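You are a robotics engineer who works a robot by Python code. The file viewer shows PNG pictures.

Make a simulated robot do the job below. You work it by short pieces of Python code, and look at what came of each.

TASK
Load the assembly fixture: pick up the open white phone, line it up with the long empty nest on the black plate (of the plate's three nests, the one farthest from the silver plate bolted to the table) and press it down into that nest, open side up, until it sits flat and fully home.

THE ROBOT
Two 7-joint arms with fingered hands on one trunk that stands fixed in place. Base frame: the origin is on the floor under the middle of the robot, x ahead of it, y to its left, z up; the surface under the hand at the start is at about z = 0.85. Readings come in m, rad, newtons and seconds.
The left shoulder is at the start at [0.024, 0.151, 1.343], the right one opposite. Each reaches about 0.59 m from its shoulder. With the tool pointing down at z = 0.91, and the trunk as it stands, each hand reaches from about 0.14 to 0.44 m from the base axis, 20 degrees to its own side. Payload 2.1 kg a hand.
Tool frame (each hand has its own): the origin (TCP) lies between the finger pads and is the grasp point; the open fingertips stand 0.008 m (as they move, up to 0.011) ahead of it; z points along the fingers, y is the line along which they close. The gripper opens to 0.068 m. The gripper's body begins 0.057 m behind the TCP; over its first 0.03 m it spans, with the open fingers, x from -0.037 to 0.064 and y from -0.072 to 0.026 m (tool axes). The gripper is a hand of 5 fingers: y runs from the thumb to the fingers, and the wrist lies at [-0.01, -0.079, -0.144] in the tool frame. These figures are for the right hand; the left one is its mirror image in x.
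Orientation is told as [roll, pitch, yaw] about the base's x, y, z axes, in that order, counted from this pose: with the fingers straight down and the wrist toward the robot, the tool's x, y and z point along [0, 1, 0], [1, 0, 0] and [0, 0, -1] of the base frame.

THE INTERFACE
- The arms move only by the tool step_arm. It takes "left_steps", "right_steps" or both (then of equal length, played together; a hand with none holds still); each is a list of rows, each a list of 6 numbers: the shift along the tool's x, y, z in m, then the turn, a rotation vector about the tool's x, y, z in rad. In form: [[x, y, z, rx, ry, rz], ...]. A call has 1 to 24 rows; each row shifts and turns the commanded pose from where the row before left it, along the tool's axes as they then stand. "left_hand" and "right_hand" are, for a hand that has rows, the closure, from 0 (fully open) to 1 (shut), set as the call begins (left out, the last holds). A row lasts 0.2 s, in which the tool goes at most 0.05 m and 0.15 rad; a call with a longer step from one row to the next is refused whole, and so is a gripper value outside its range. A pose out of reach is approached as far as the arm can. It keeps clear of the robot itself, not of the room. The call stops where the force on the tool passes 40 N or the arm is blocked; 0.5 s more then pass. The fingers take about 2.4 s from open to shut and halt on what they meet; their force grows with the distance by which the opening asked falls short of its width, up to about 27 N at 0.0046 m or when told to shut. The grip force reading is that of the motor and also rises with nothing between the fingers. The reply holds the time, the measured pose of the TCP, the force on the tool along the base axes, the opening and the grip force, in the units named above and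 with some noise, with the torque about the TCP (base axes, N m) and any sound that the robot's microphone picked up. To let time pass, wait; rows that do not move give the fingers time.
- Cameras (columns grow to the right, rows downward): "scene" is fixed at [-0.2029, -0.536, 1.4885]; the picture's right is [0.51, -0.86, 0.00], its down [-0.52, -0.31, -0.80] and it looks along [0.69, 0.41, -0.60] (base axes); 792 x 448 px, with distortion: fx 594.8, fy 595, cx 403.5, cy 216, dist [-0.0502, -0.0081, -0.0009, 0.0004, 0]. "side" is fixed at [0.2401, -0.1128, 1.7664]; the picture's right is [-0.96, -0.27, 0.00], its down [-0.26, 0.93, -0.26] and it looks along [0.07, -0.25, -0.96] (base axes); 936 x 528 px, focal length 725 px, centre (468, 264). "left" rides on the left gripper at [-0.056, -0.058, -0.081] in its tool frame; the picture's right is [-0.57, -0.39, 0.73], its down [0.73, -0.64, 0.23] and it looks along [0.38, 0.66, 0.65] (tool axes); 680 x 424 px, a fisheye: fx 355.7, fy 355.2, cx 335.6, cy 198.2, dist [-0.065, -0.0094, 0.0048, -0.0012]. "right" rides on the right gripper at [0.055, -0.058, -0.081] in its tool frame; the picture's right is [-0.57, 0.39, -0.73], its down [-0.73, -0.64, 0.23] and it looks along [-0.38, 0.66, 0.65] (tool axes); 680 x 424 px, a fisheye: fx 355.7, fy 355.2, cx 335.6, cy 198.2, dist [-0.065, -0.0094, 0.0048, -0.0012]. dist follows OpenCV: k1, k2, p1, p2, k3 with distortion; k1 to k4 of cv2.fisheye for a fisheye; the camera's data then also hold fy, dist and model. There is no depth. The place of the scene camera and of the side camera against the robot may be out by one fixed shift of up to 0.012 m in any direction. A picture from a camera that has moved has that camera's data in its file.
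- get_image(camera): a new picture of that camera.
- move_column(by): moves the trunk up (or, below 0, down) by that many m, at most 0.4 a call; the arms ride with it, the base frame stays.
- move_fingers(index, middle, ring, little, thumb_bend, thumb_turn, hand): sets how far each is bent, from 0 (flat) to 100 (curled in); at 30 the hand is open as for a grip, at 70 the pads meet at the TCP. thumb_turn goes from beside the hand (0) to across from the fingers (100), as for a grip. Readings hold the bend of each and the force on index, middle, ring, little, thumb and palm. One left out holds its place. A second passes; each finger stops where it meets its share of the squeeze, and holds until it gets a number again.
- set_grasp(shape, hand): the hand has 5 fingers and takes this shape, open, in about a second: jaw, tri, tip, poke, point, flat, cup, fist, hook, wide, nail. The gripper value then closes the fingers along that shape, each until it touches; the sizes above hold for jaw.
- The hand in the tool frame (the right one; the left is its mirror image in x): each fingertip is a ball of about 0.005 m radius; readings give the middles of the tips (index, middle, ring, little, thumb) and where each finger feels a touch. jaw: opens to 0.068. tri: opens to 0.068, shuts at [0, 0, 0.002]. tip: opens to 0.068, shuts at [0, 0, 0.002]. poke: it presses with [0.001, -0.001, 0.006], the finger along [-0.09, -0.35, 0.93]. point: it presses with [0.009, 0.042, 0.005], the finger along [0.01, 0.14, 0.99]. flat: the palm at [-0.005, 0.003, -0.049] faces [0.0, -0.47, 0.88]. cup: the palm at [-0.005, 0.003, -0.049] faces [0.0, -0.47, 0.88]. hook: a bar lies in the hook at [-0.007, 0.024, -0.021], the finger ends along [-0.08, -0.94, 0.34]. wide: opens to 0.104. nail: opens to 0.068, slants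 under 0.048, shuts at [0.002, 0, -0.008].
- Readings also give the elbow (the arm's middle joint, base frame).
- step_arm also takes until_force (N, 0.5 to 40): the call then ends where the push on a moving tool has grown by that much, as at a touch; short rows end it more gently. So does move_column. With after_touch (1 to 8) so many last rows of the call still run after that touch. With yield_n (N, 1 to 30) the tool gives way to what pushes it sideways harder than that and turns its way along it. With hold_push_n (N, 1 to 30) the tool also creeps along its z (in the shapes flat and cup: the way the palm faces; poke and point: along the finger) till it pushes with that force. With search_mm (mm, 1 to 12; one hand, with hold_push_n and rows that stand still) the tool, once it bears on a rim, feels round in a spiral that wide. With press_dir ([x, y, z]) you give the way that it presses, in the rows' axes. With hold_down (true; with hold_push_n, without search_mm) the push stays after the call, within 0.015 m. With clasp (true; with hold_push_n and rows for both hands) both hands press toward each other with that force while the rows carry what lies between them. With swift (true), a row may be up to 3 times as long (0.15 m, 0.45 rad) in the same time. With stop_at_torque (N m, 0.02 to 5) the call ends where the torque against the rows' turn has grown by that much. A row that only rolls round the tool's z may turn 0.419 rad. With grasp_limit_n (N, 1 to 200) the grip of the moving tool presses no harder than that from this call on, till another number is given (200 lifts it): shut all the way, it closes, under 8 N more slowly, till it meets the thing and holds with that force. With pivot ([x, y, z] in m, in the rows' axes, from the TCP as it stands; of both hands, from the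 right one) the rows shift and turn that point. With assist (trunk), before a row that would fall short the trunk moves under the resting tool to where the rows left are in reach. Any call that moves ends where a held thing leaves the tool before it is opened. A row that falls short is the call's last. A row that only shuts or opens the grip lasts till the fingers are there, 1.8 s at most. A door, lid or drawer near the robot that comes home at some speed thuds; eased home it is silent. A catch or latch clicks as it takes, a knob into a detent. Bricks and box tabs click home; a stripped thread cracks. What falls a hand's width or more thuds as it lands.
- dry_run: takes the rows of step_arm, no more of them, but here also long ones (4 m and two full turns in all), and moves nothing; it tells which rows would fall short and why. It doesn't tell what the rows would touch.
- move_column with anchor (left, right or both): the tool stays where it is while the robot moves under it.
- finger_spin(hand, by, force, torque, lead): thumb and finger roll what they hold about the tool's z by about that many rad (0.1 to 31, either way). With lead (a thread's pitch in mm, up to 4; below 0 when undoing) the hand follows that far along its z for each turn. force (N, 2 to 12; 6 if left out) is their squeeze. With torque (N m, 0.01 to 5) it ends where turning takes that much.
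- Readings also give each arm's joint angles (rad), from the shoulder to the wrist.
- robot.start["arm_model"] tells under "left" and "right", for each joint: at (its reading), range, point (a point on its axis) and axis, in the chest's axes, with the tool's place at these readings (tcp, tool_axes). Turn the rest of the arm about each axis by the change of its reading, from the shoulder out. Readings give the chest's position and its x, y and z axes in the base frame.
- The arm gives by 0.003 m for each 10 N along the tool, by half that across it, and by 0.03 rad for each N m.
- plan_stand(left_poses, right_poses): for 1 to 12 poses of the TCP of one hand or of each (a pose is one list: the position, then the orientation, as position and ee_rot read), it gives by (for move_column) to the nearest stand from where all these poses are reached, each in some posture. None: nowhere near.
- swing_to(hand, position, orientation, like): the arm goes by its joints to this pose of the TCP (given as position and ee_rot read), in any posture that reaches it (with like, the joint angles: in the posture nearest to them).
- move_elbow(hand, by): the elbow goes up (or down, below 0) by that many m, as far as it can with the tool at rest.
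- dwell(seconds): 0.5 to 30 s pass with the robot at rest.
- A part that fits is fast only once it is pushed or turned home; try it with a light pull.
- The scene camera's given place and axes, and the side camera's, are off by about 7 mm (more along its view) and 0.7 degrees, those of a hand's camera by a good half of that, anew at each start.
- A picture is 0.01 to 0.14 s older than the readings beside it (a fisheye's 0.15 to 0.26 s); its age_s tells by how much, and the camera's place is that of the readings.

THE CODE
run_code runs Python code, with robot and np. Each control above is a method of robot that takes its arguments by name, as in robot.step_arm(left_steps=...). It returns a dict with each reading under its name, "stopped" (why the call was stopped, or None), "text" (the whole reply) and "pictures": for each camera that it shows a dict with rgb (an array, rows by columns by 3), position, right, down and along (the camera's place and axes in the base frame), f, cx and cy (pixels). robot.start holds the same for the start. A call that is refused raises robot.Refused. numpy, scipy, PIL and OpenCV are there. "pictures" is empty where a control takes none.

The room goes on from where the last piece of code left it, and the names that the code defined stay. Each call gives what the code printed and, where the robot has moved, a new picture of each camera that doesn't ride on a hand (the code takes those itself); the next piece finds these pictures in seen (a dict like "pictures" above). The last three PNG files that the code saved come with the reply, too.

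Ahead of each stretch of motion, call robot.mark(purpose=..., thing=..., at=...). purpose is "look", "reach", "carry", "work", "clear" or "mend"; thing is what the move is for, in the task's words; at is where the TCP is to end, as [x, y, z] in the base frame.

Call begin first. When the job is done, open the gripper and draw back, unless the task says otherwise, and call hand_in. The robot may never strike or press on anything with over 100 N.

Request:
begin()

```text
The code runs in /workdir/runs/start0.
time: 0.0
left_position: [0.2536, -0.009, 1.1331]
left_ee_rot: [0.002, 0.003, -0.001]
left_force: [0.5, -0.4, -0.3]
left_torque: [0.03, 0.01, 0.01]
left_width: 0.0677
left_grasp_force: 0.0
left_shape: jaw
left_bend: [30.0, 30.0, 30.0, 30.0, 30.0, 97.0]
left_finger forces: [0.1, 0.1, 0.0, 0.1, 0.1, 0.0]
left_fingertips: [[-0.004, 0.0386, 0.0018], [0.0065, 0.0394, 0.0031], [0.0179, 0.0392, 0.0007], [0.0277, 0.0366, -0.0117], [-0.0008, -0.0389, 0.0012]]
left_joint angles: [0.248, -0.052, -0.834, 2.29, -0.374, -2.009, 0.614]
left_elbow: [0.0919, 0.1196, 1.1332]
right_position: [0.224, -0.312, 1.0983]
right_ee_rot: [0.0, 0.001, 0.0]
right_force: [-0.3, 0.0, -0.1]
right_torque: [0.01, 0.03, 0.0]
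right_width: 0.0678
right_grasp_force: 0.1
right_shape: jaw
right_bend: [30.0, 30.0, 30.0, 30.0, 30.0, 97.0]
right_finger forces: [0.0, 0.0, 0.0, 0.1, 0.0, 0.1]
right_fingertips: [[0.0039, 0.0381, 0.0019], [-0.0069, 0.0396, 0.0025], [-0.0186, 0.0394, 0.0006], [-0.0277, 0.037, -0.0121], [-0.0003, -0.0389, 0.002]]
right_joint angles: [-1.117, 1.047, 0.791, 2.241, 0.927, -0.789, 0.375]
right_elbow: [-0.0521, -0.3479, 1.2872]
trunk travel left (down, up): [-0.582, 0.322]
chest position: [0.0062, -0.0023, 1.3427]
chest axes: [[0.9998, 0.0, -0.0183], [0.0, 1.0, 0.0021], [0.0183, -0.0021, 0.9998]]
at 0 s; pictures: scene, side
```

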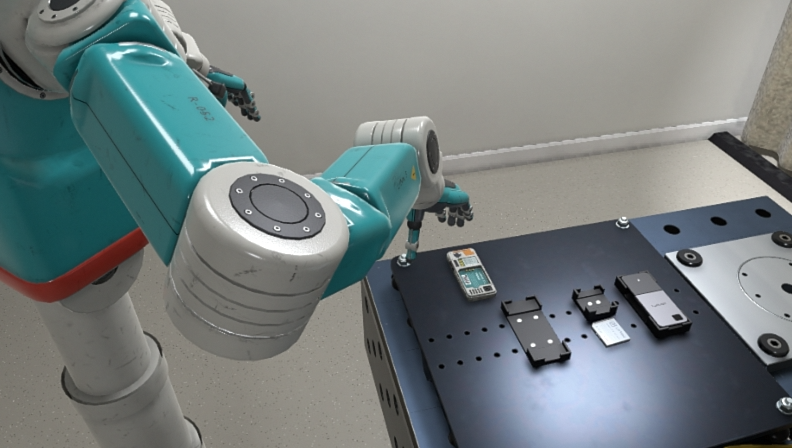

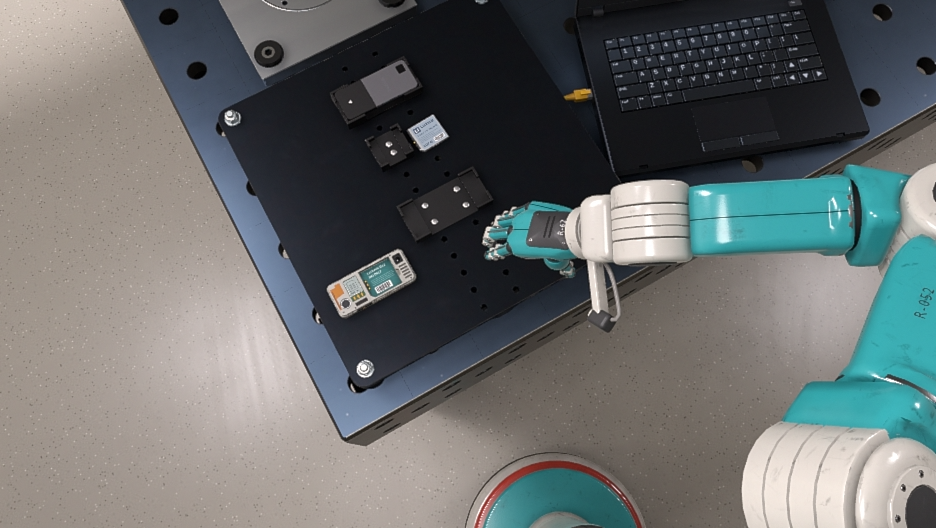

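```python
import numpy as np, cv2
from PIL import Image
print(robot.start.keys())
P=robot.start['pictures']
for k,v in P.items():
    print(k,{a:(b if a!='rgb' else b.shape) for a,b in v.items()})
def crop(pic,x0,y0,x1,y1,s,name):
    im=pic['rgb'] if isinstance(pic,dict) else pic
    c=im[y0:y1,x0:x1]
    c=cv2.resize(c,None,fx=s,fy=s,interpolation=cv2.INTER_CUBIC)
    Image.fromarray(c).save(name)
crop(P['side'],310,150,510,330,5,'a.png')
crop(P['scene'],430,235,700,380,4,'b.png')
r=robot.get_image(camera='right')
print(r.keys())
pr=r['pictures']['right']
Image.fromarray(pr['rgb']).save('c.png')
print({a:b for a,b in pr.items() if a!='rgb'})
print(robot.start['arm_model'])
```

```text
dict_keys(['stopped', 'text', 'time', 'left_position', 'left_ee_rot', 'left_force', 'left_torque', 'left_width', 'left_grasp_force', 'left_shape', 'left_bend', 'left_finger forces', 'left_fingertips', 'left_joint angles', 'left_elbow', 'right_position', 'right_ee_rot', 'right_force', 'right_torque', 'right_width', 'right_grasp_force', 'right_shape', 'right_bend', 'right_finger forces', 'right_fingertips', 'right_joint angles', 'right_elbow', 'trunk travel left (down, up)', 'chest position', 'chest axes', 'pictures', 'arm_model'])
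scene {'position': array([-0.2029, -0.536 ,  1.4885]), 'right': array([ 0.5109, -0.8596,  0.    ]), 'down': array([-0.5182, -0.308 , -0.7979]), 'along': array([ 0.6859,  0.4077, -0.6028]), 'f': 594.8, 'cx': 403.5, 'cy': 216.0, 'fy': 595.0, 'dist': array([-0.0502, -0.0081, -0.0009,  0.0004,  0.    ]), 'model': 'radial', 'age_s': 0.077, 'rgb': (448, 792, 3)}
right {'position': array([ 0.165 , -0.2562,  1.1794]), 'right': array([ 0.388 , -0.5667,  0.7268]), 'down': array([-0.641 , -0.7326, -0.2288]), 'along': array([ 0.6622, -0.3772, -0.6475]), 'f': 355.7, 'cx': 335.6, 'cy': 198.2, 'fy': 355.2, 'dist': array([-0.065 , -0.0094,  0.0048, -0.0012]), 'model': 'fisheye', 'age_s': 0.216, 'rgb': (424, 680, 3)}
left {'position': array([ 0.1958, -0.068 ,  1.2166]), 'right': array([-0.3864, -0.5658, -0.7284]), 'down': array([-0.6403,  0.733 , -0.2298]), 'along': array([ 0.6639,  0.3777, -0.6455]), 'f': 355.7, 'cx': 335.6, 'cy': 198.2, 'fy': 355.2, 'dist': array([-0.065 , -0.0094,  0.0048, -0.0012]), 'model': 'fisheye', 'age_s': 0.208, 'rgb': (424, 680, 3)}
side {'position': array([ 0.2401, -0.1128,  1.7664]), 'right': array([-0.964 , -0.2661,  0.    ]), 'down': array([-0.2566,  0.9298, -0.264 ]), 'along': array([ 0.0702, -0.2545, -0.9645]), 'f': 725.3, 'cx': 468.0, 'cy': 264.0, 'age_s': 0.069, 'rgb': (528, 936, 3)}
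dict_keys(['stopped', 'text', 'taken', 'pictures'])
{'position': array([ 0.165 , -0.2562,  1.1794]), 'right': array([ 0.388 , -0.5667,  0.7268]), 'down': array([-0.641 , -0.7326, -0.2288]), 'along': array([ 0.6622, -0.3772, -0.6475]), 'f': 355.7, 'cx': 335.6, 'cy': 198.2, 'fy': 355.2, 'dist': array([-0.065 , -0.0094,  0.0048, -0.0012]), 'model': 'fisheye', 'age_s': 0.216}
{'left': {'at': [0.24801, -0.05219, -0.83357, 2.29022, -0.37315, -2.00905, 0.61523], 'range': [[-1.15192, 2.96706], [-0.40143, 2.56563], [-2.56563, 2.56563], [0.03491, 2.51327], [-2.86234, 2.86234], [-2.00713, 2.00713], [-3.00197, 3.00197]], 'point': [[0.0177, 0.0945, 0.0], [0.0177, 0.1537, -0.0001], [0.0338, 0.1501, -0.0635], [0.0879, 0.1231, -0.2062], [0.124, 0.0762, -0.1702], [0.1678, 0.0048, -0.0616], [0.2018, 0.0047, -0.1049]], 'axis': [[0.0, -1.0, 0.0021], [0.969, 0.0005, 0.2472], [-0.2469, 0.0542, 0.9675], [-0.726, -0.6716, -0.1476], [-0.3201, 0.5202, -0.7918], [-0.4542, -0.8177, -0.3535], [-0.617, 0.0024, 0.787]], 'slides': [False, False, False, False, False, False, False], 'tcp': [0.2498, -0.0055, -0.2039], 'tool_axes': [[0.0, 1.0, -0.0031], [0.9998, 0.0, 0.0191], [0.0191, -0.0031, -0.9998]]}, 'right': {'at': [-1.11753, 1.0472, 0.79046, 2.24153, 0.9266, -0.78976, 0.37455], 'range': [[-1.15192, 2.96706], [-0.40143, 2.56563], [-2.56563, 2.56563], [0.03491, 2.51327], [-2.86234, 2.86234], [-2.00713, 2.00713], [-3.00197, 3.00197]], 'point': [[0.0177, -0.0889, 0.0004], [0.0177, -0.148, 0.0005], [-0.0118, -0.2048, -0.0138], [-0.0586, -0.3463, -0.0562], [0.0077, -0.3524, -0.0757], [0.1385, -0.3168, -0.0959], [0.1724, -0.3169, -0.1392]], 'axis': [[0.0, -1.0, 0.0021], [-0.4394, 0.0019, 0.8983], [-0.4491, -0.8665, -0.2179], [0.2351, -0.3498, 0.9068], [0.9544, 0.2597, -0.1472], [0.2883, -0.9298, 0.2289], [0.6169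, -0.0024, -0.787]], 'slides': [False, False, False, False, False, False, False], 'tcp': [0.2205, -0.3073, -0.2382], 'tool_axes': [[-0.0005, 1.0, -0.0034], [0.9998, 0.0005, 0.0191], [0.0191, -0.0034, -0.9998]]}}
at 0 s; pictures: a.png, b.png, c.png
```

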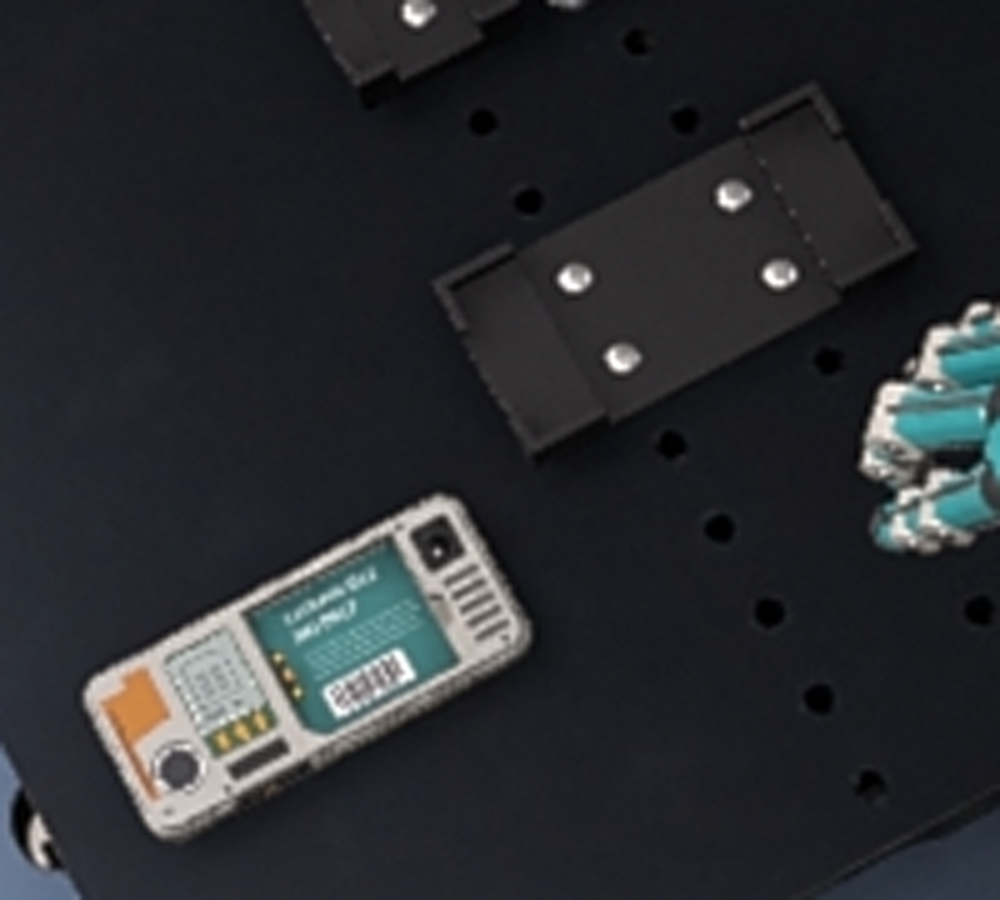

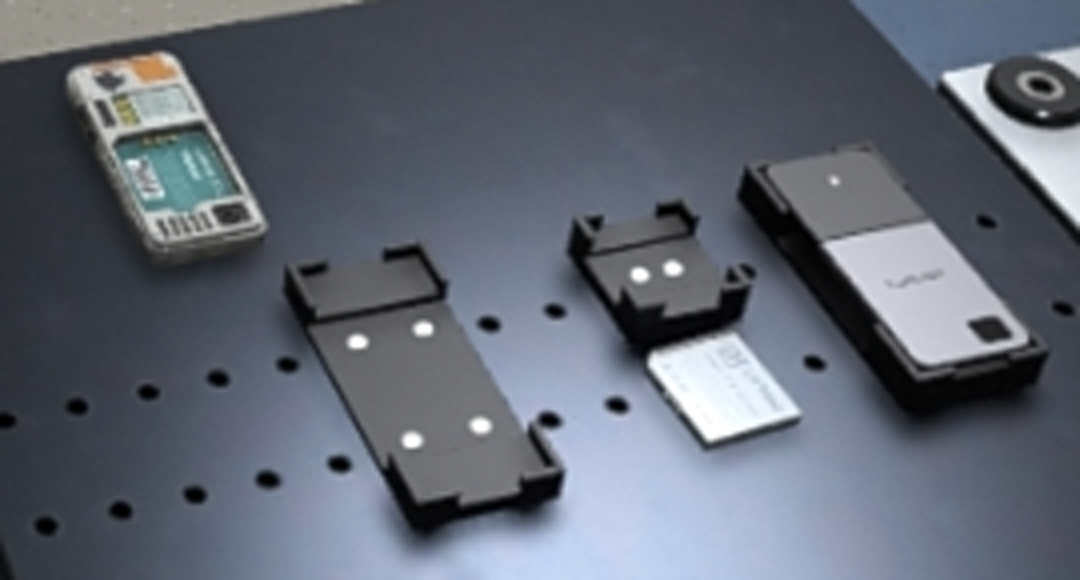

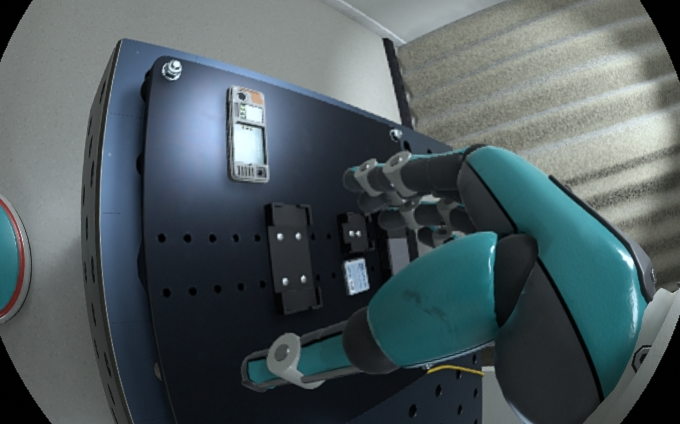

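```python
def grab(cam,n=6):
    ims=[];
    for i in range(n):
        p=robot.get_image(camera=cam)['pictures'][cam]
        ims.append(p['rgb'].astype(np.float32))
    p=dict(p); p['rgbf']=np.mean(ims,0); p['rgb']=np.clip(p['rgbf']+.5,0,255).astype(np.uint8)
    return p
C0={c:grab(c,8) for c in ['scene','side','right','left']}
def crop(pic,x0,y0,x1,y1,s,name,gamma=1.0,grid=False,pts=None):
    im=pic.get('rgbf',pic['rgb']).astype(np.float32)
    c=im[y0:y1,x0:x1]
    c=cv2.resize(c,None,fx=s,fy=s,interpolation=cv2.INTER_CUBIC)
    c=np.ascontiguousarray((255*(np.clip(c,0,255)/255)**gamma).astype(np.uint8))
    if pts is not None:
        for q in pts:
            cv2.circle(c,(int(round((q[0]-x0+.5)*s-.5)),int(round((q[1]-y0+.5)*s-.5))),2,(255,0,0),-1)
    Image.fromarray(c).save(name)
    return c
Image.fromarray(C0['left']['rgb']).save('a.png')
crop(C0['side'],385,155,505,255,9,'b.png',0.55)
crop(C0['scene'],485,285,595,375,10,'c.png',0.6)
```

```text
at 0 s; pictures: a.png, b.png, c.png
```

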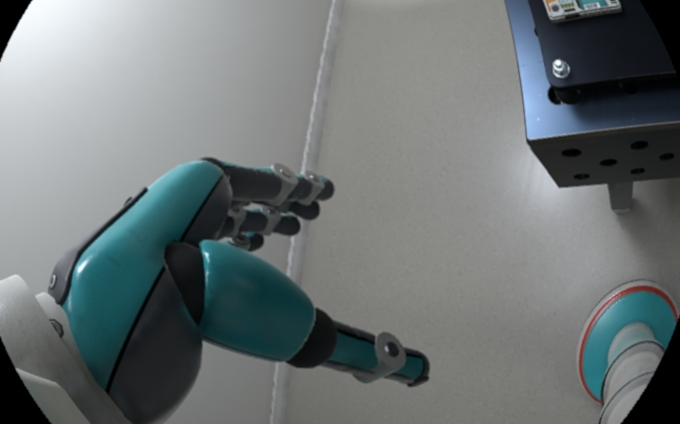

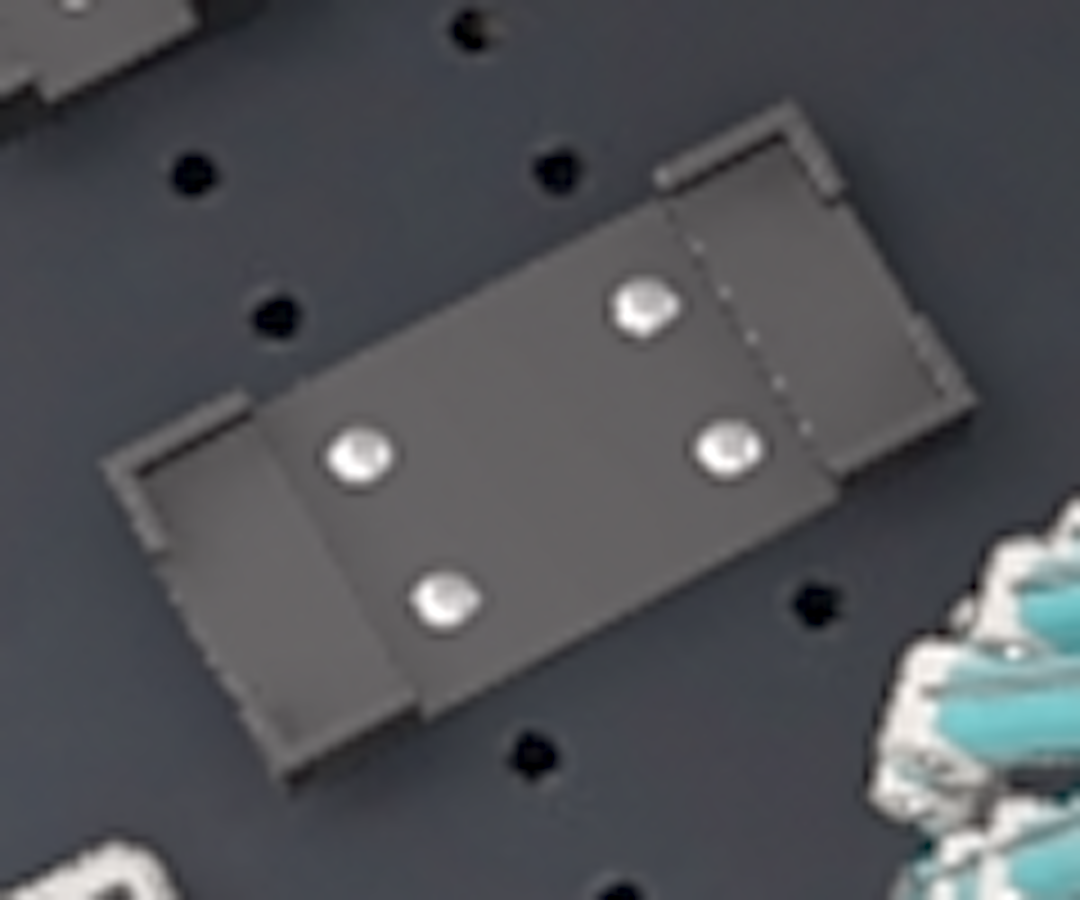

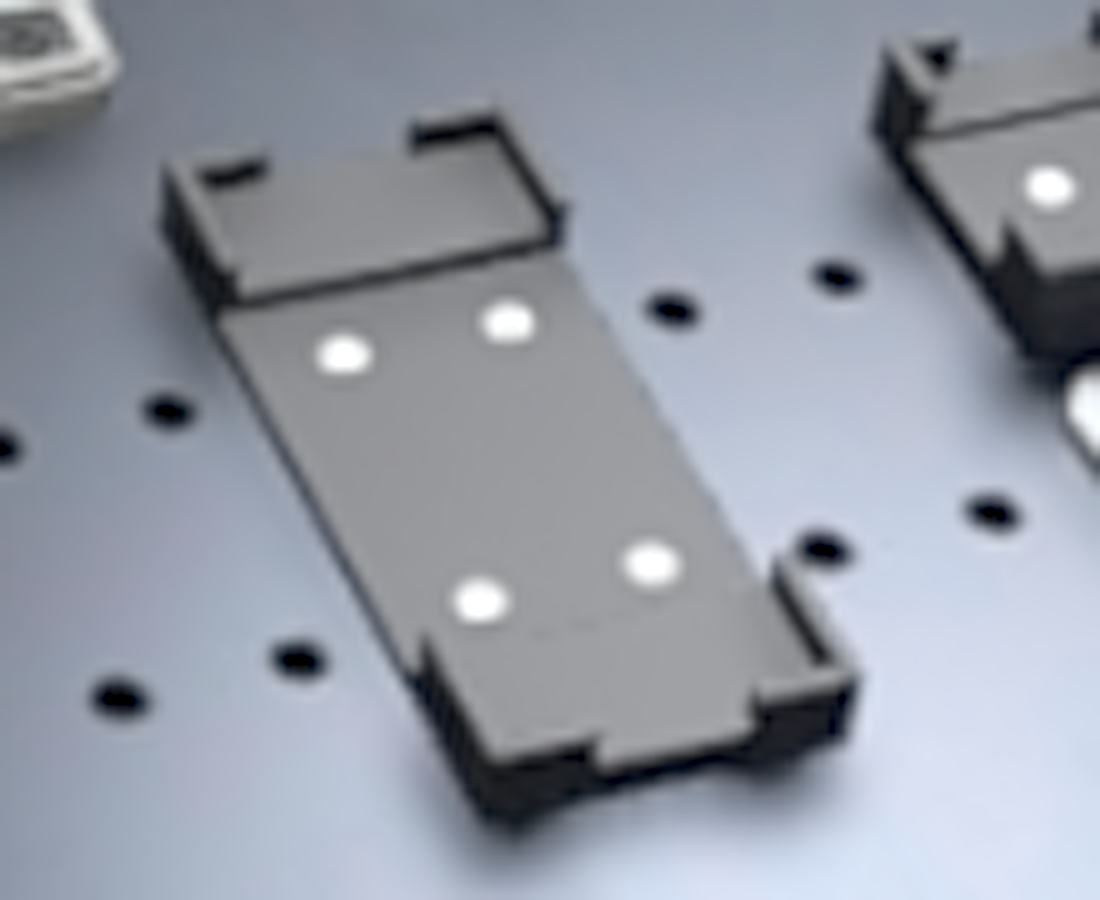

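```python
crop(C0['right'],140,50,420,330,4,'a.png',0.55)
crop(C0['side'],315,235,430,330,9,'b.png',0.7)
crop(C0['scene'],435,238,510,312,13,'c.png',0.7)
```

```text
at 0 s; pictures: a.png, b.png, c.png
```

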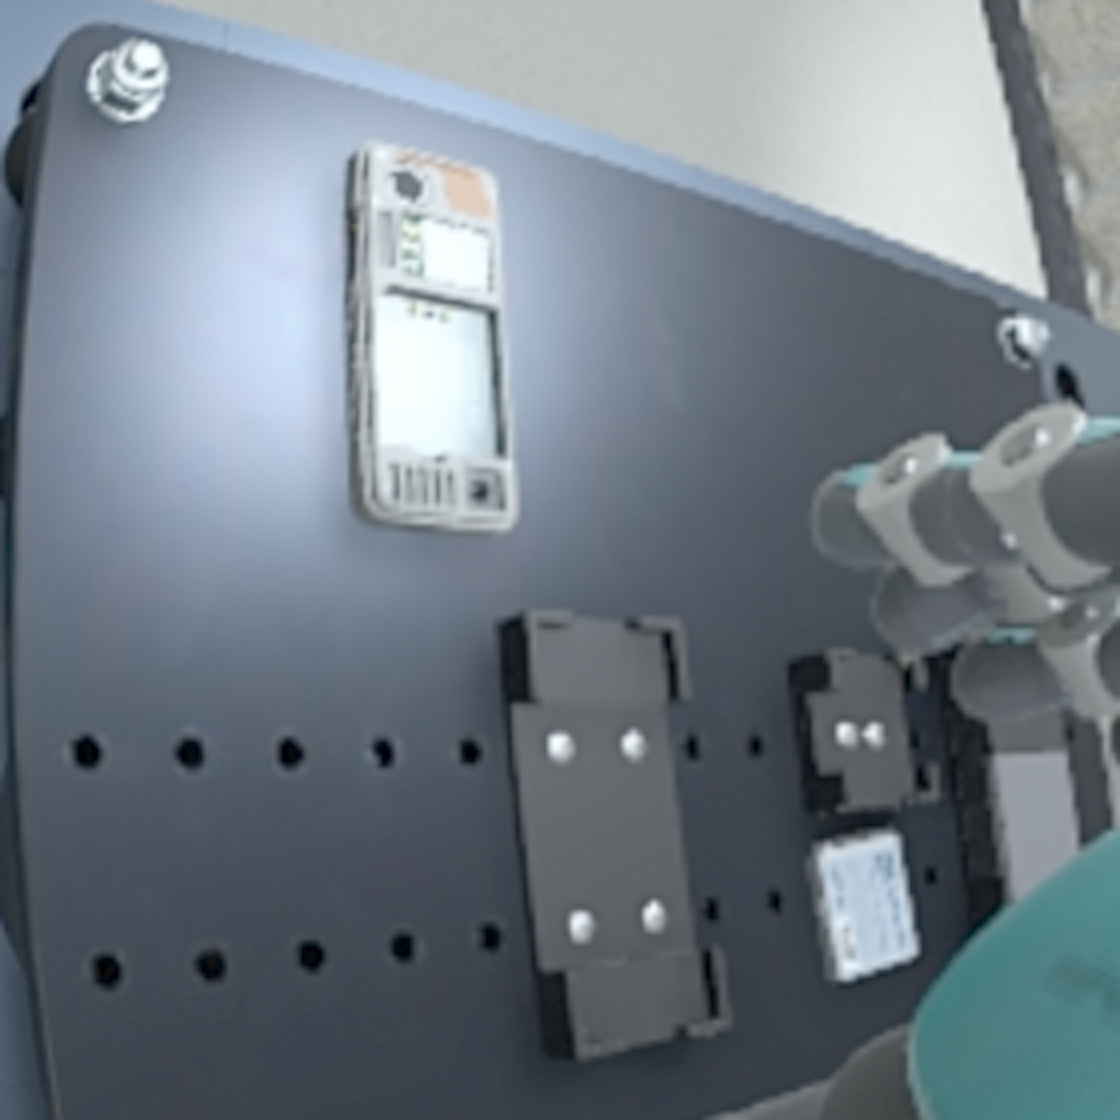

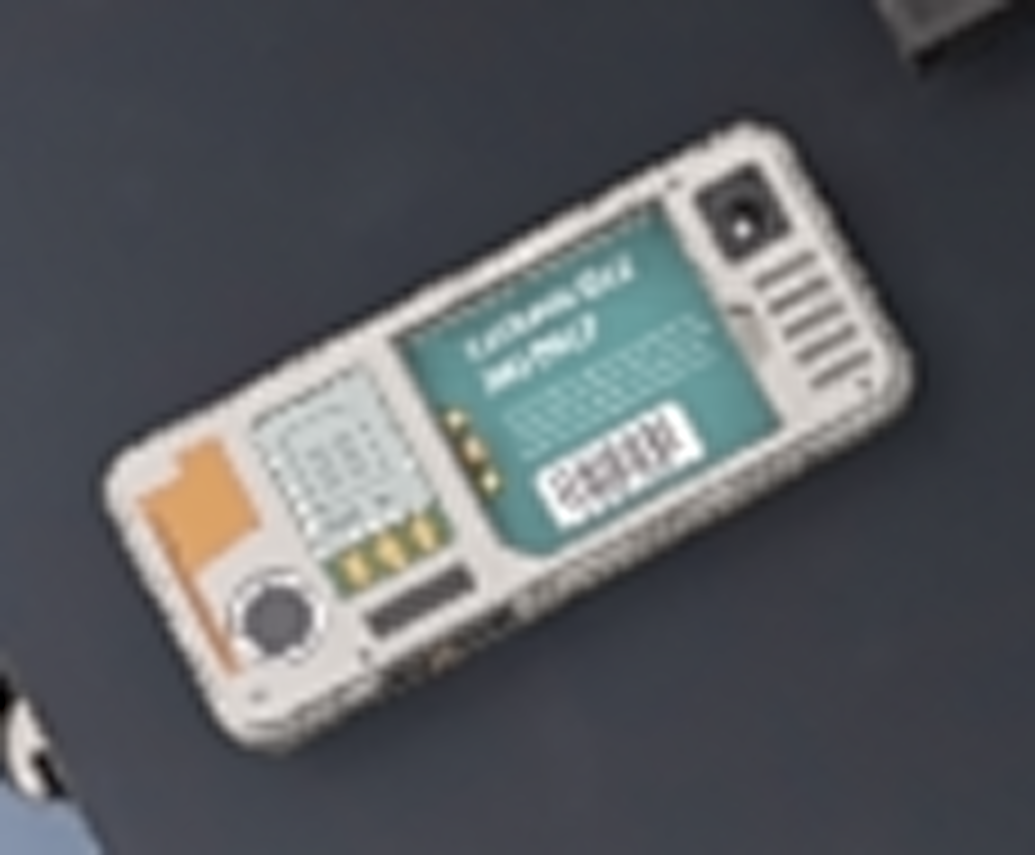

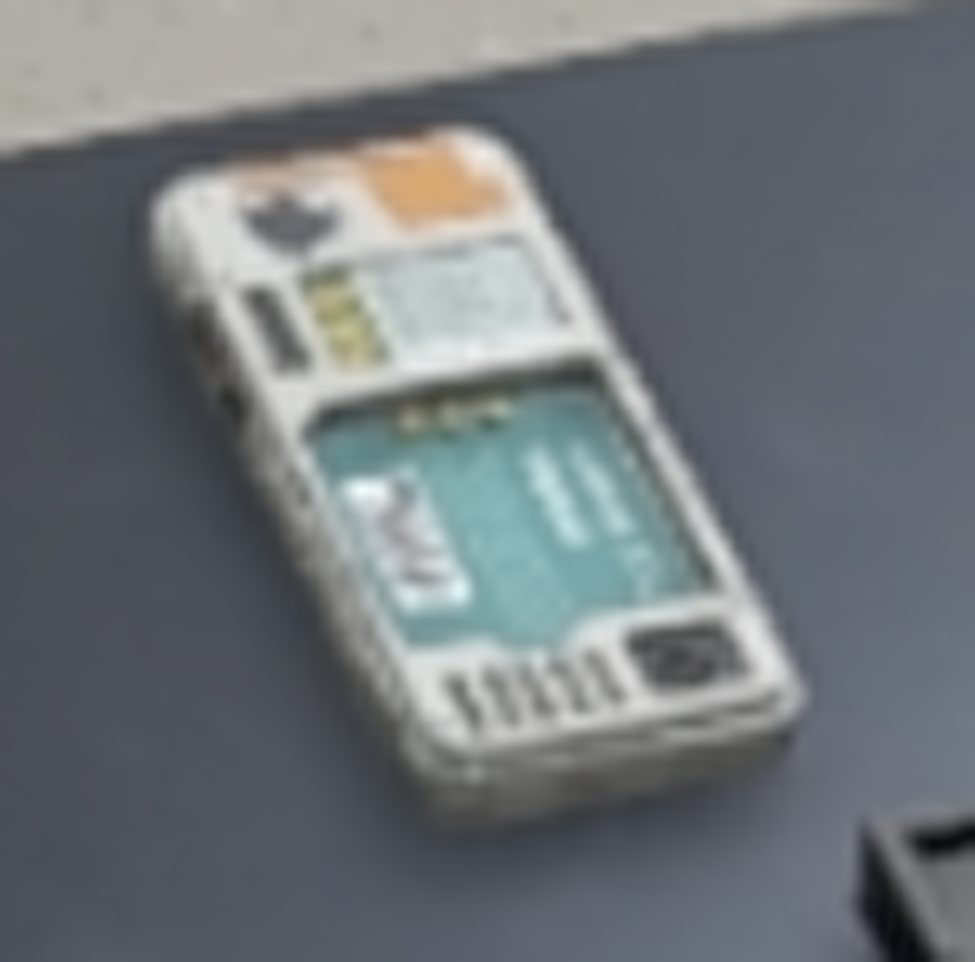

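```python
from scipy.spatial.transform import Rotation as Rot
from scipy.optimize import least_squares
def camR(p):
    R=np.array([p['right'],p['down'],p['along']]).T
    u,s,vt=np.linalg.svd(R); return u@vt
def projc(p,Xc):
    Xc=np.atleast_2d(Xc)
    fx=p['f'];fy=p.get('fy',fx);m=p.get('model',None)
    if m=='fisheye':
        r=np.hypot(Xc[:,0],Xc[:,1]);th=np.arctan2(r,Xc[:,2]);k=p['dist']
        td=th*(1+k[0]*th**2+k[1]*th**4+k[2]*th**6+k[3]*th**8)
        s=td/np.maximum(r,1e-12);x=Xc[:,0]*s;y=Xc[:,1]*s
    else:
        x=Xc[:,0]/Xc[:,2];y=Xc[:,1]/Xc[:,2]
        if m=='radial':
            k1,k2,p1,p2,k3=p['dist'];r2=x*x+y*y;d=1+k1*r2+k2*r2**2+k3*r2**3
            x,y=x*d+2*p1*x*y+p2*(r2+2*x*x),y*d+p1*(r2+2*y*y)+2*p2*x*y
    return np.stack([fx*x+p['cx'],fy*y+p['cy']],1)
def proj(p,X,pose=None):
    R,t=pose if pose is not None else (camR(p),p['position'])
    return projc(p,(np.atleast_2d(X)-t)@R)
def rayc(p,uv):
    uv=np.atleast_2d(uv).astype(np.float64)
    K=np.array([[p['f'],0,p['cx']],[0,p.get('fy',p['f']),p['cy']],[0,0,1]])
    m=p.get('model',None)
    if m=='fisheye':
        x=(uv[:,0]-p['cx'])/p['f'];y=(uv[:,1]-p['cy'])/p['fy'];td=np.hypot(x,y);th=td.copy();k=p['dist']
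        for i in range(20): th=td/(1+k[0]*th**2+k[1]*th**4+k[2]*th**6+k[3]*th**8)
        s=np.sin(th)/np.maximum(td,1e-12)
        return np.stack([x*s,y*s,np.cos(th)],1)
    q=cv2.undistortPoints(uv.reshape(-1,1,2),K,p['dist'] if m=='radial' else None).reshape(-1,2)
    d=np.c_[q,np.ones(len(q))];return d/np.linalg.norm(d,axis=1,keepdims=True)
def onz(p,uv,z,pose=None):
    R,t=pose if pose is not None else (camR(p),p['position'])
    d=rayc(p,uv)@R.T
    return t+d*((z-t[2])/d[:,2:3])
def gray(p): return p.get('rgbf',p['rgb']).astype(np.float32).mean(2)
def blob(p,uv,dark=True,r=5):
    g=gray(p);u,v=uv
    for it in range(4):
        x0,y0=int(round(u)),int(round(v))
        yy,xx=np.mgrid[y0-r-1:y0+r+2,x0-r-1:x0+r+2]
        w=g[yy,xx];d=np.hypot(xx-u,yy-v)
        bg=np.median(w[(d>r-1)&(d<=r+1)])
        a=(bg-w) if dark else (w-bg)
        a=a*(d<=r);mx=a.max()
        a=np.clip((a/mx-.2)/.4,0,1)
        u,v=(a*xx).sum()/a.sum(),(a*yy).sum()/a.sum()
    return np.array([u,v])
f4=lambda x,y:((x+.5)/4-.5+140,(y+.5)/4-.5+50)
init={'right':{('A',0):f4(88,752),('A',1):f4(190,752),('A',2):f4(290,752),('A',3):f4(383,752),('A',4):f4(468,752),('A',8):f4(756,745),
 ('B',0):f4(107,970),('B',1):f4(211,965),('B',2):f4(311,956),('B',3):f4(403,946),('B',4):f4(490,937),('B',8):f4(774,901),
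 ('SA',5):f4(560,746),('SA',6):f4(634,744),('SB',5):f4(581,926),('SB',6):f4(653,915)},
 'side':{('A',0):(484,307),('A',1):(474,290),('A',2):(463,272),('A',3):(454,255),('A',4):(444,238),('A',7):(415,190),('A',8):(406,174),
 ('B',0):(516,289),('B',1):(506,272),('B',4):(475,222),('B',7):(446,174),('B',8):(437,158),
 ('SA',5):(434,221),('SA',6):(424.5,205),('SB',5):(465.5,204),('SB',6):(456,188.5)},
 'scene':{('A',0):(431,340),('A',1):(449,336),('A',2):(467,333),('A',3):(484,329),('A',4):(501.5,326),('A',7):(552,315.5),('A',8):(568,312),
 ('B',0):(441,366),('B',1):(460,362),('B',2):(478,358),('B',3):(497,354.5),('B',4):(514.5,350.5),('B',7):(567,339.5),('B',8):(584,336),
 ('SA',5):(519,320),('SA',6):(535.5,317),('SB',5):(532.5,344.5),('SB',6):(549.5,341)}}
obs0={c:{k:blob(C0[c],uv,dark=not k[0].startswith('S'),r=(6 if c!='scene' else 5)) for k,uv in d.items()} for c,d in init.items()}
def tri(lst):
    A=np.zeros((3,3));b=np.zeros(3)
    for p,uv,pose in lst:
        R,t=pose if pose is not None else (camR(p),p['position'])
        d=(rayc(p,uv)@R.T)[0];M=np.eye(3)-np.outer(d,d);A+=M;b+=M@t
    return np.linalg.solve(A,b)
np.set_printoptions(precision=4,suppress=True,linewidth=160)
for k in obs0['scene']:
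    l=[(C0[c],obs0[c][k],None) for c in obs0 if k in obs0[c]]
    X=tri(l);print(k,X,[np.round(proj(p,X)[0]-uv,1) for p,uv,_ in l])
```

```text
('A', 0) [ 0.2693 -0.2985  0.884 ] [array([ 0.8, -2.9]), array([1.7, 0.3]), array([0.6, 0.7])]
('A', 1) [ 0.2872 -0.3162  0.8838] [array([-0. , -2.7]), array([1.5, 0.1]), array([0.9, 0.5])]
('A', 2) [ 0.3052 -0.3343  0.8846] [array([-0.7, -2.4]), array([1.5, 0. ]), array([1.3, 0.1])]
('A', 3) [ 0.3231 -0.3521  0.8851] [array([-1.5, -2.1]), array([ 1.5, -0.1]), array([ 1.6, -0.3])]
('A', 4) [ 0.341 -0.37   0.886] [array([-1.5, -2. ]), array([ 1.5, -0.2]), array([ 1.5, -0.3])]
('A', 7) [ 0.3957 -0.422   0.8832] [array([0.5, 1.5]), array([ 1.4, -0.4])]
('A', 8) [ 0.4118 -0.4409  0.8878] [array([-2.6, -1.1]), array([ 1.8, -0.1]), array([ 2.2, -1.7])]
('B', 0) [ 0.2358 -0.3312  0.8863] [array([ 0.5, -4. ]), array([ 2.4, -0.2]), array([0.5, 0.6])]
('B', 1) [ 0.2535 -0.349   0.8866] [array([-0.2, -3.8]), array([ 2.3, -0.3]), array([0.9, 0.4])]
('B', 2) [ 0.2676 -0.367   0.8919] [array([-0.4,  0.1]), array([ 0.2, -0.2])]
('B', 3) [ 0.2851 -0.3845  0.892 ] [array([-0.6,  0.2]), array([ 0.3, -0.3])]
('B', 4) [ 0.3074 -0.4022  0.8875] [array([-1.4, -2.8]), array([ 2.1, -0.3]), array([ 1.6, -0.3])]
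('B', 7) [ 0.3624 -0.454   0.8821] [array([0.7, 2.3]), array([ 2.3, -0.7])]
('B', 8) [ 0.3788 -0.4729  0.8888] [array([-2.4, -1.9]), array([ 2.3, -0.2]), array([ 2.2, -1.4])]
('SA', 5) [ 0.3592 -0.3874  0.8899] [array([-1.9, -1.5]), array([ 1.4, -0.1]), array([ 1.7, -0.8])]
('SA', 6) [ 0.3766 -0.4047  0.8904] [array([-2.3, -1.2]), array([ 1.5, -0.1]), array([ 1.9, -1.2])]
('SB', 5) [ 0.3258 -0.4196  0.8916] [array([-1.7, -2.2]), array([ 1.9, -0.2]), array([ 1.7, -0.6])]
('SB', 6) [ 0.3432 -0.4368  0.8921] [array([-2. , -1.8]), array([ 1.8, -0.2]), array([ 1.8, -0.9])]
at 0 s; pictures: none, as the robot has not moved
```

```python
R0=np.array([[0,1,0],[1,0,0],[0,0,-1]],float).T
def Rtool(rpy): return Rot.from_euler('xyz',rpy).as_matrix()@R0
def rpy_of(R): return Rot.from_matrix(R@R0.T).as_euler('xyz')
def cpose(p,d):
    R=camR(p); return R@Rot.from_rotvec(d[3:]).as_matrix(), p['position']+R@d[:3]
def gridpt(g,k):
    x,y,z,yaw,pitch,row,hs=g
    u=np.array([np.cos(yaw),np.sin(yaw),0]);v=np.array([-np.sin(yaw),np.cos(yaw),0])
    s=1 if k[0][-1]=='A' else -1
    return np.array([x,y,z])+u*(k[1]-5.5)*pitch+v*s*row/2+np.array([0,0,hs if k[0][0]=='S' else 0])
cams=['scene','side','right']
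sig={'scene':[.008]*3+[.008]*3,'side':[.008]*3+[.008]*3,'right':[.003]*3+[.005]*3}
def res(x):
    g=x[:7];r=[]
    for i,c in enumerate(cams):
        d=x[7+6*i:13+6*i];ps=cpose(C0[c],d)
        ks=list(obs0[c]);X=np.array([gridpt(g,k) for k in ks])
        w=np.array([.5 if k[0][0]=='S' else .15 for k in ks])[:,None]
        r.append(((proj(C0[c],X,ps)-np.array([obs0[c][k] for k in ks]))/w).ravel());r.append(d/np.array(sig[c]))
    return np.concatenate(r)
s=least_squares(res,np.r_[.351,-.412,.886,-.785,.025,.046,.004,np.zeros(18)],x_scale=.01)
cov=np.linalg.inv(s.jac.T@s.jac)
print(s.cost,len(s.fun),s.x[:7],np.sqrt(np.diag(cov))[:7]);print(s.x[7:].reshape(3,6))
G=s.x[:7];D={c:s.x[7+6*i:13+6*i] for i,c in enumerate(cams)}
def ortho(p,pose,cen,yaw,z,hu=.04,hv=.07,ppm=6000,gamma=.6,grid=True):
    # image: columns along v (long axis), rows along u
    u=np.array([np.cos(yaw),np.sin(yaw),0]);v=np.array([-np.sin(yaw),np.cos(yaw),0])
    W=int(2*hv*ppm)+1;H=int(2*hu*ppm)+1
    rr,cc=np.mgrid[0:H,0:W]
    X=np.array([cen[0],cen[1],z])+(rr.reshape(-1,1)/ppm-hu)*u+(cc.reshape(-1,1)/ppm-hv)*v
    q=proj(p,X,pose).astype(np.float32).reshape(H,W,2)
    im=cv2.remap(p.get('rgbf',p['rgb']).astype(np.float32),q[...,0],q[...,1],cv2.INTER_CUBIC)
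    im=np.ascontiguousarray((255*(np.clip(im,0,255)/255)**gamma).astype(np.uint8))
    if grid:
        for a in range(-int(hv*100),int(hv*100)+1):
            for b in range(-int(hu*100),int(hu*100)+1):
                cv2.circle(im,(int(round((a*.01+hv)*ppm)),int(round((b*.01+hu)*ppm))),2 if (a==0 or b==0) else 1,(255,0,0),-1)
    return im
Image.fromarray(np.vstack([ortho(C0[c],cpose(C0[c],D[c]),G[:2],G[3],G[2]+.012) for c in cams])).save('a.png')
pc=onz(C0['side'],(371,282.5),G[2]+.012,cpose(C0['side'],D['side']))[0];print(pc)
Image.fromarray(np.vstack([ortho(C0[c],cpose(C0[c],D[c]),pc,G[3],G[2]+.012,gamma=1) for c in cams])).save('b.png')
```

```text
123.69330060959706 118 [ 0.34   -0.4094  0.9007 -0.7806  0.0246  0.0448  0.0038] [0.0036 0.0032 0.0049 0.0037 0.0003 0.0005 0.0003]
[[-0.0018 -0.0072 -0.0097 -0.0018 -0.0043 -0.0049]
 [ 0.0061  0.0015  0.0076  0.0015  0.0062 -0.0055]
 [-0.     -0.001   0.0011 -0.009  -0.0027 -0.0033]]
[ 0.3969 -0.2871  0.9127]
at 0 s; pictures: a.png, b.png
```

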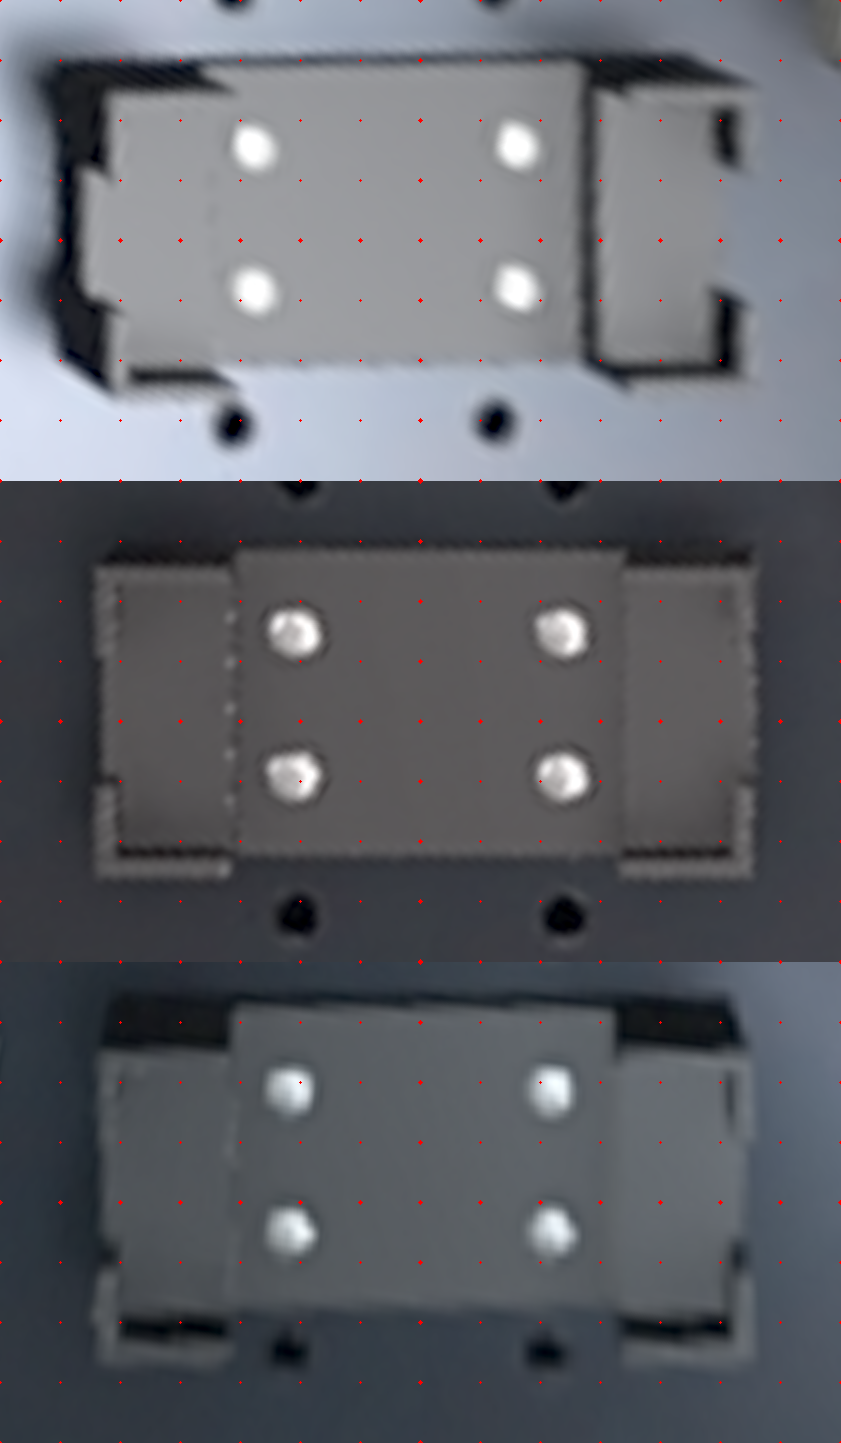

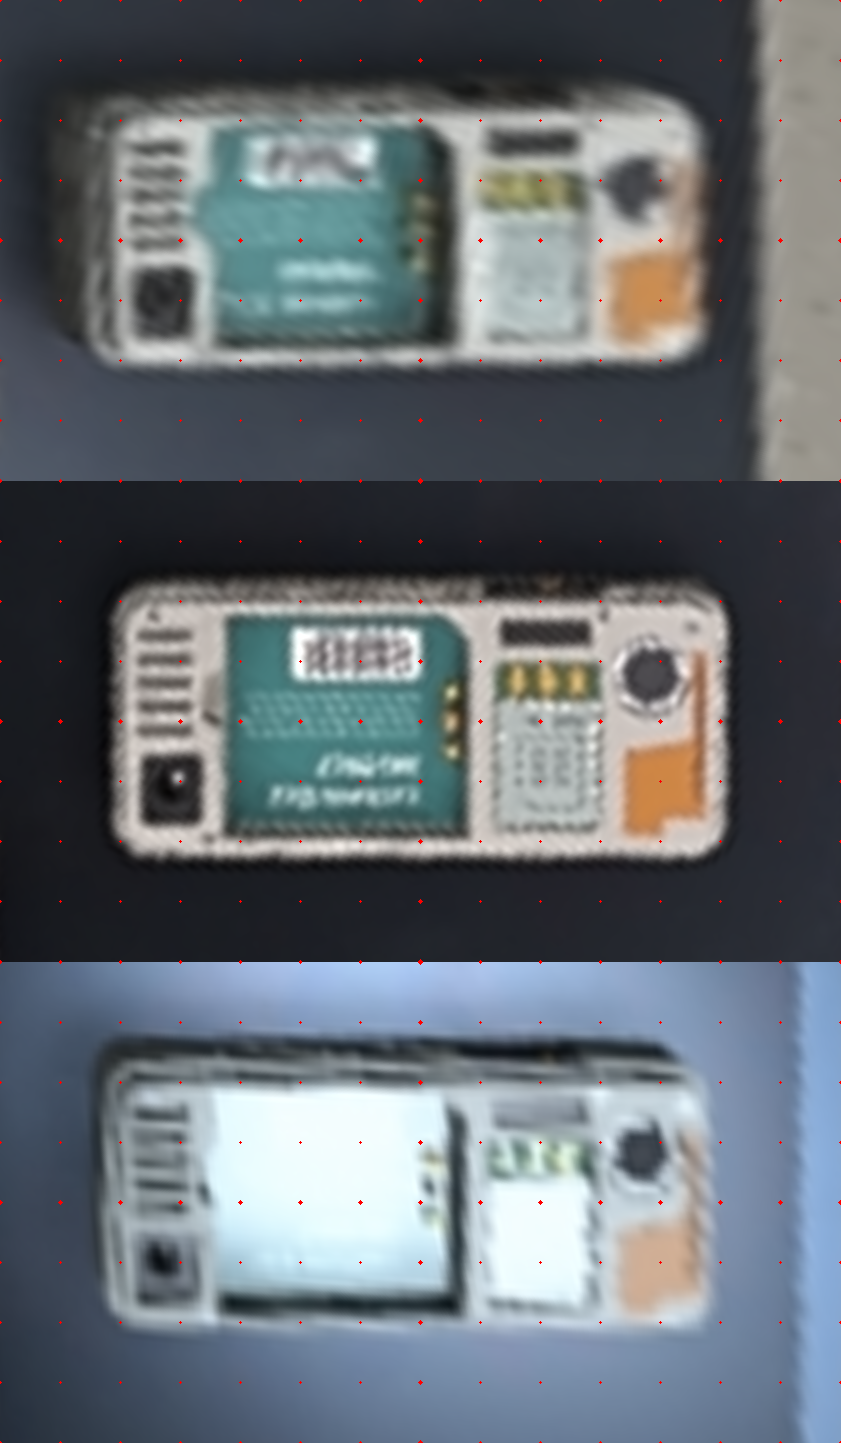

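```python
st=robot.start
Rt=Rtool(st['right_ee_rot']);pt=np.array(st['right_position'])
tips=np.array(st['right_fingertips'])@Rt.T+pt
print('cam in tool',Rt.T@(C0['right']['position']-pt),'\n',Rt.T@camR(C0['right']))
crop(C0['right'],220,130,480,410,4,'a.png',0.6,pts=proj(C0['right'],tips))
a=crop(C0['side'],470,190,600,290,7,'b.png',0.6,pts=np.vstack([proj(C0['side'],tips,cpose(C0['side'],D['side']))]))
a=crop(C0['scene'],390,170,490,270,9,'c.png',0.6,pts=np.vstack([proj(C0['scene'],tips,cpose(C0['scene'],D['scene']))]))
poses=[[.40,-.288,.895,0,0,-.78],[.40,-.288,.96,0,0,-.78],[.345,-.41,.90,0,0,-.78],[.345,-.41,.99,0,0,-.78]]
print(robot.plan_stand(right_poses=poses))
print(s.fun.round(1))
```

```text
cam in tool [ 0.0558 -0.0591 -0.081 ] 
 [[-0.5666 -0.7326 -0.3772]
 [ 0.3873 -0.6408  0.6628]
 [-0.7273  0.2295  0.6469]]
{'stopped': None, 'text': 'by: -0.2', 'by': -0.2, 'pictures': {}}
[ 1.  -0.7  1.2 -1.8  0.3 -0.6  0.7 -0.9 -2.1  2.5 -0.2  0.5 -2.   0.7 -0.2 -0.  -0.   0.1 -1.   0.8 -1.2  1.1 -1.5  2.3  8.  -8.3 -2.8  3.2 -0.4  0.7  0.5
  0.4 -0.6  1.3  0.1  1.3 -0.2 -0.9 -1.2 -0.2 -0.5 -0.6  0.7  1.4 -0.1 -1.4  0.3  0.5 -0.  -0.3  0.6  0.5 -0.1  0.  -0.2  0.6 -0.   0.4 -1.2 -0.6 -0.3 -0.2
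 -1.5  0.1  1.5 -0.3  0.7 -0.3  0.3 -0.9  0.4 -0.2 -0.2 -1.   0.8  0.2  1.   0.2  0.8 -0.7 -0.4 -0.   1.5 -0.6 -0.6 -0.1 -1.6  0.6 -0.8  0.1 -0.9 -0.7 -0.4
  0.3  0.1 -2.  -0.6  0.9  1.9 -0.2  0.7  0.3  0.2 -0.5  0.4  1.4  1.   1.7  0.5  1.8  1.1  1.9 -0.  -0.3  0.4 -1.8 -0.5 -0.7]
at 0 s; pictures: scene, side, a.png, b.png, c.png
```

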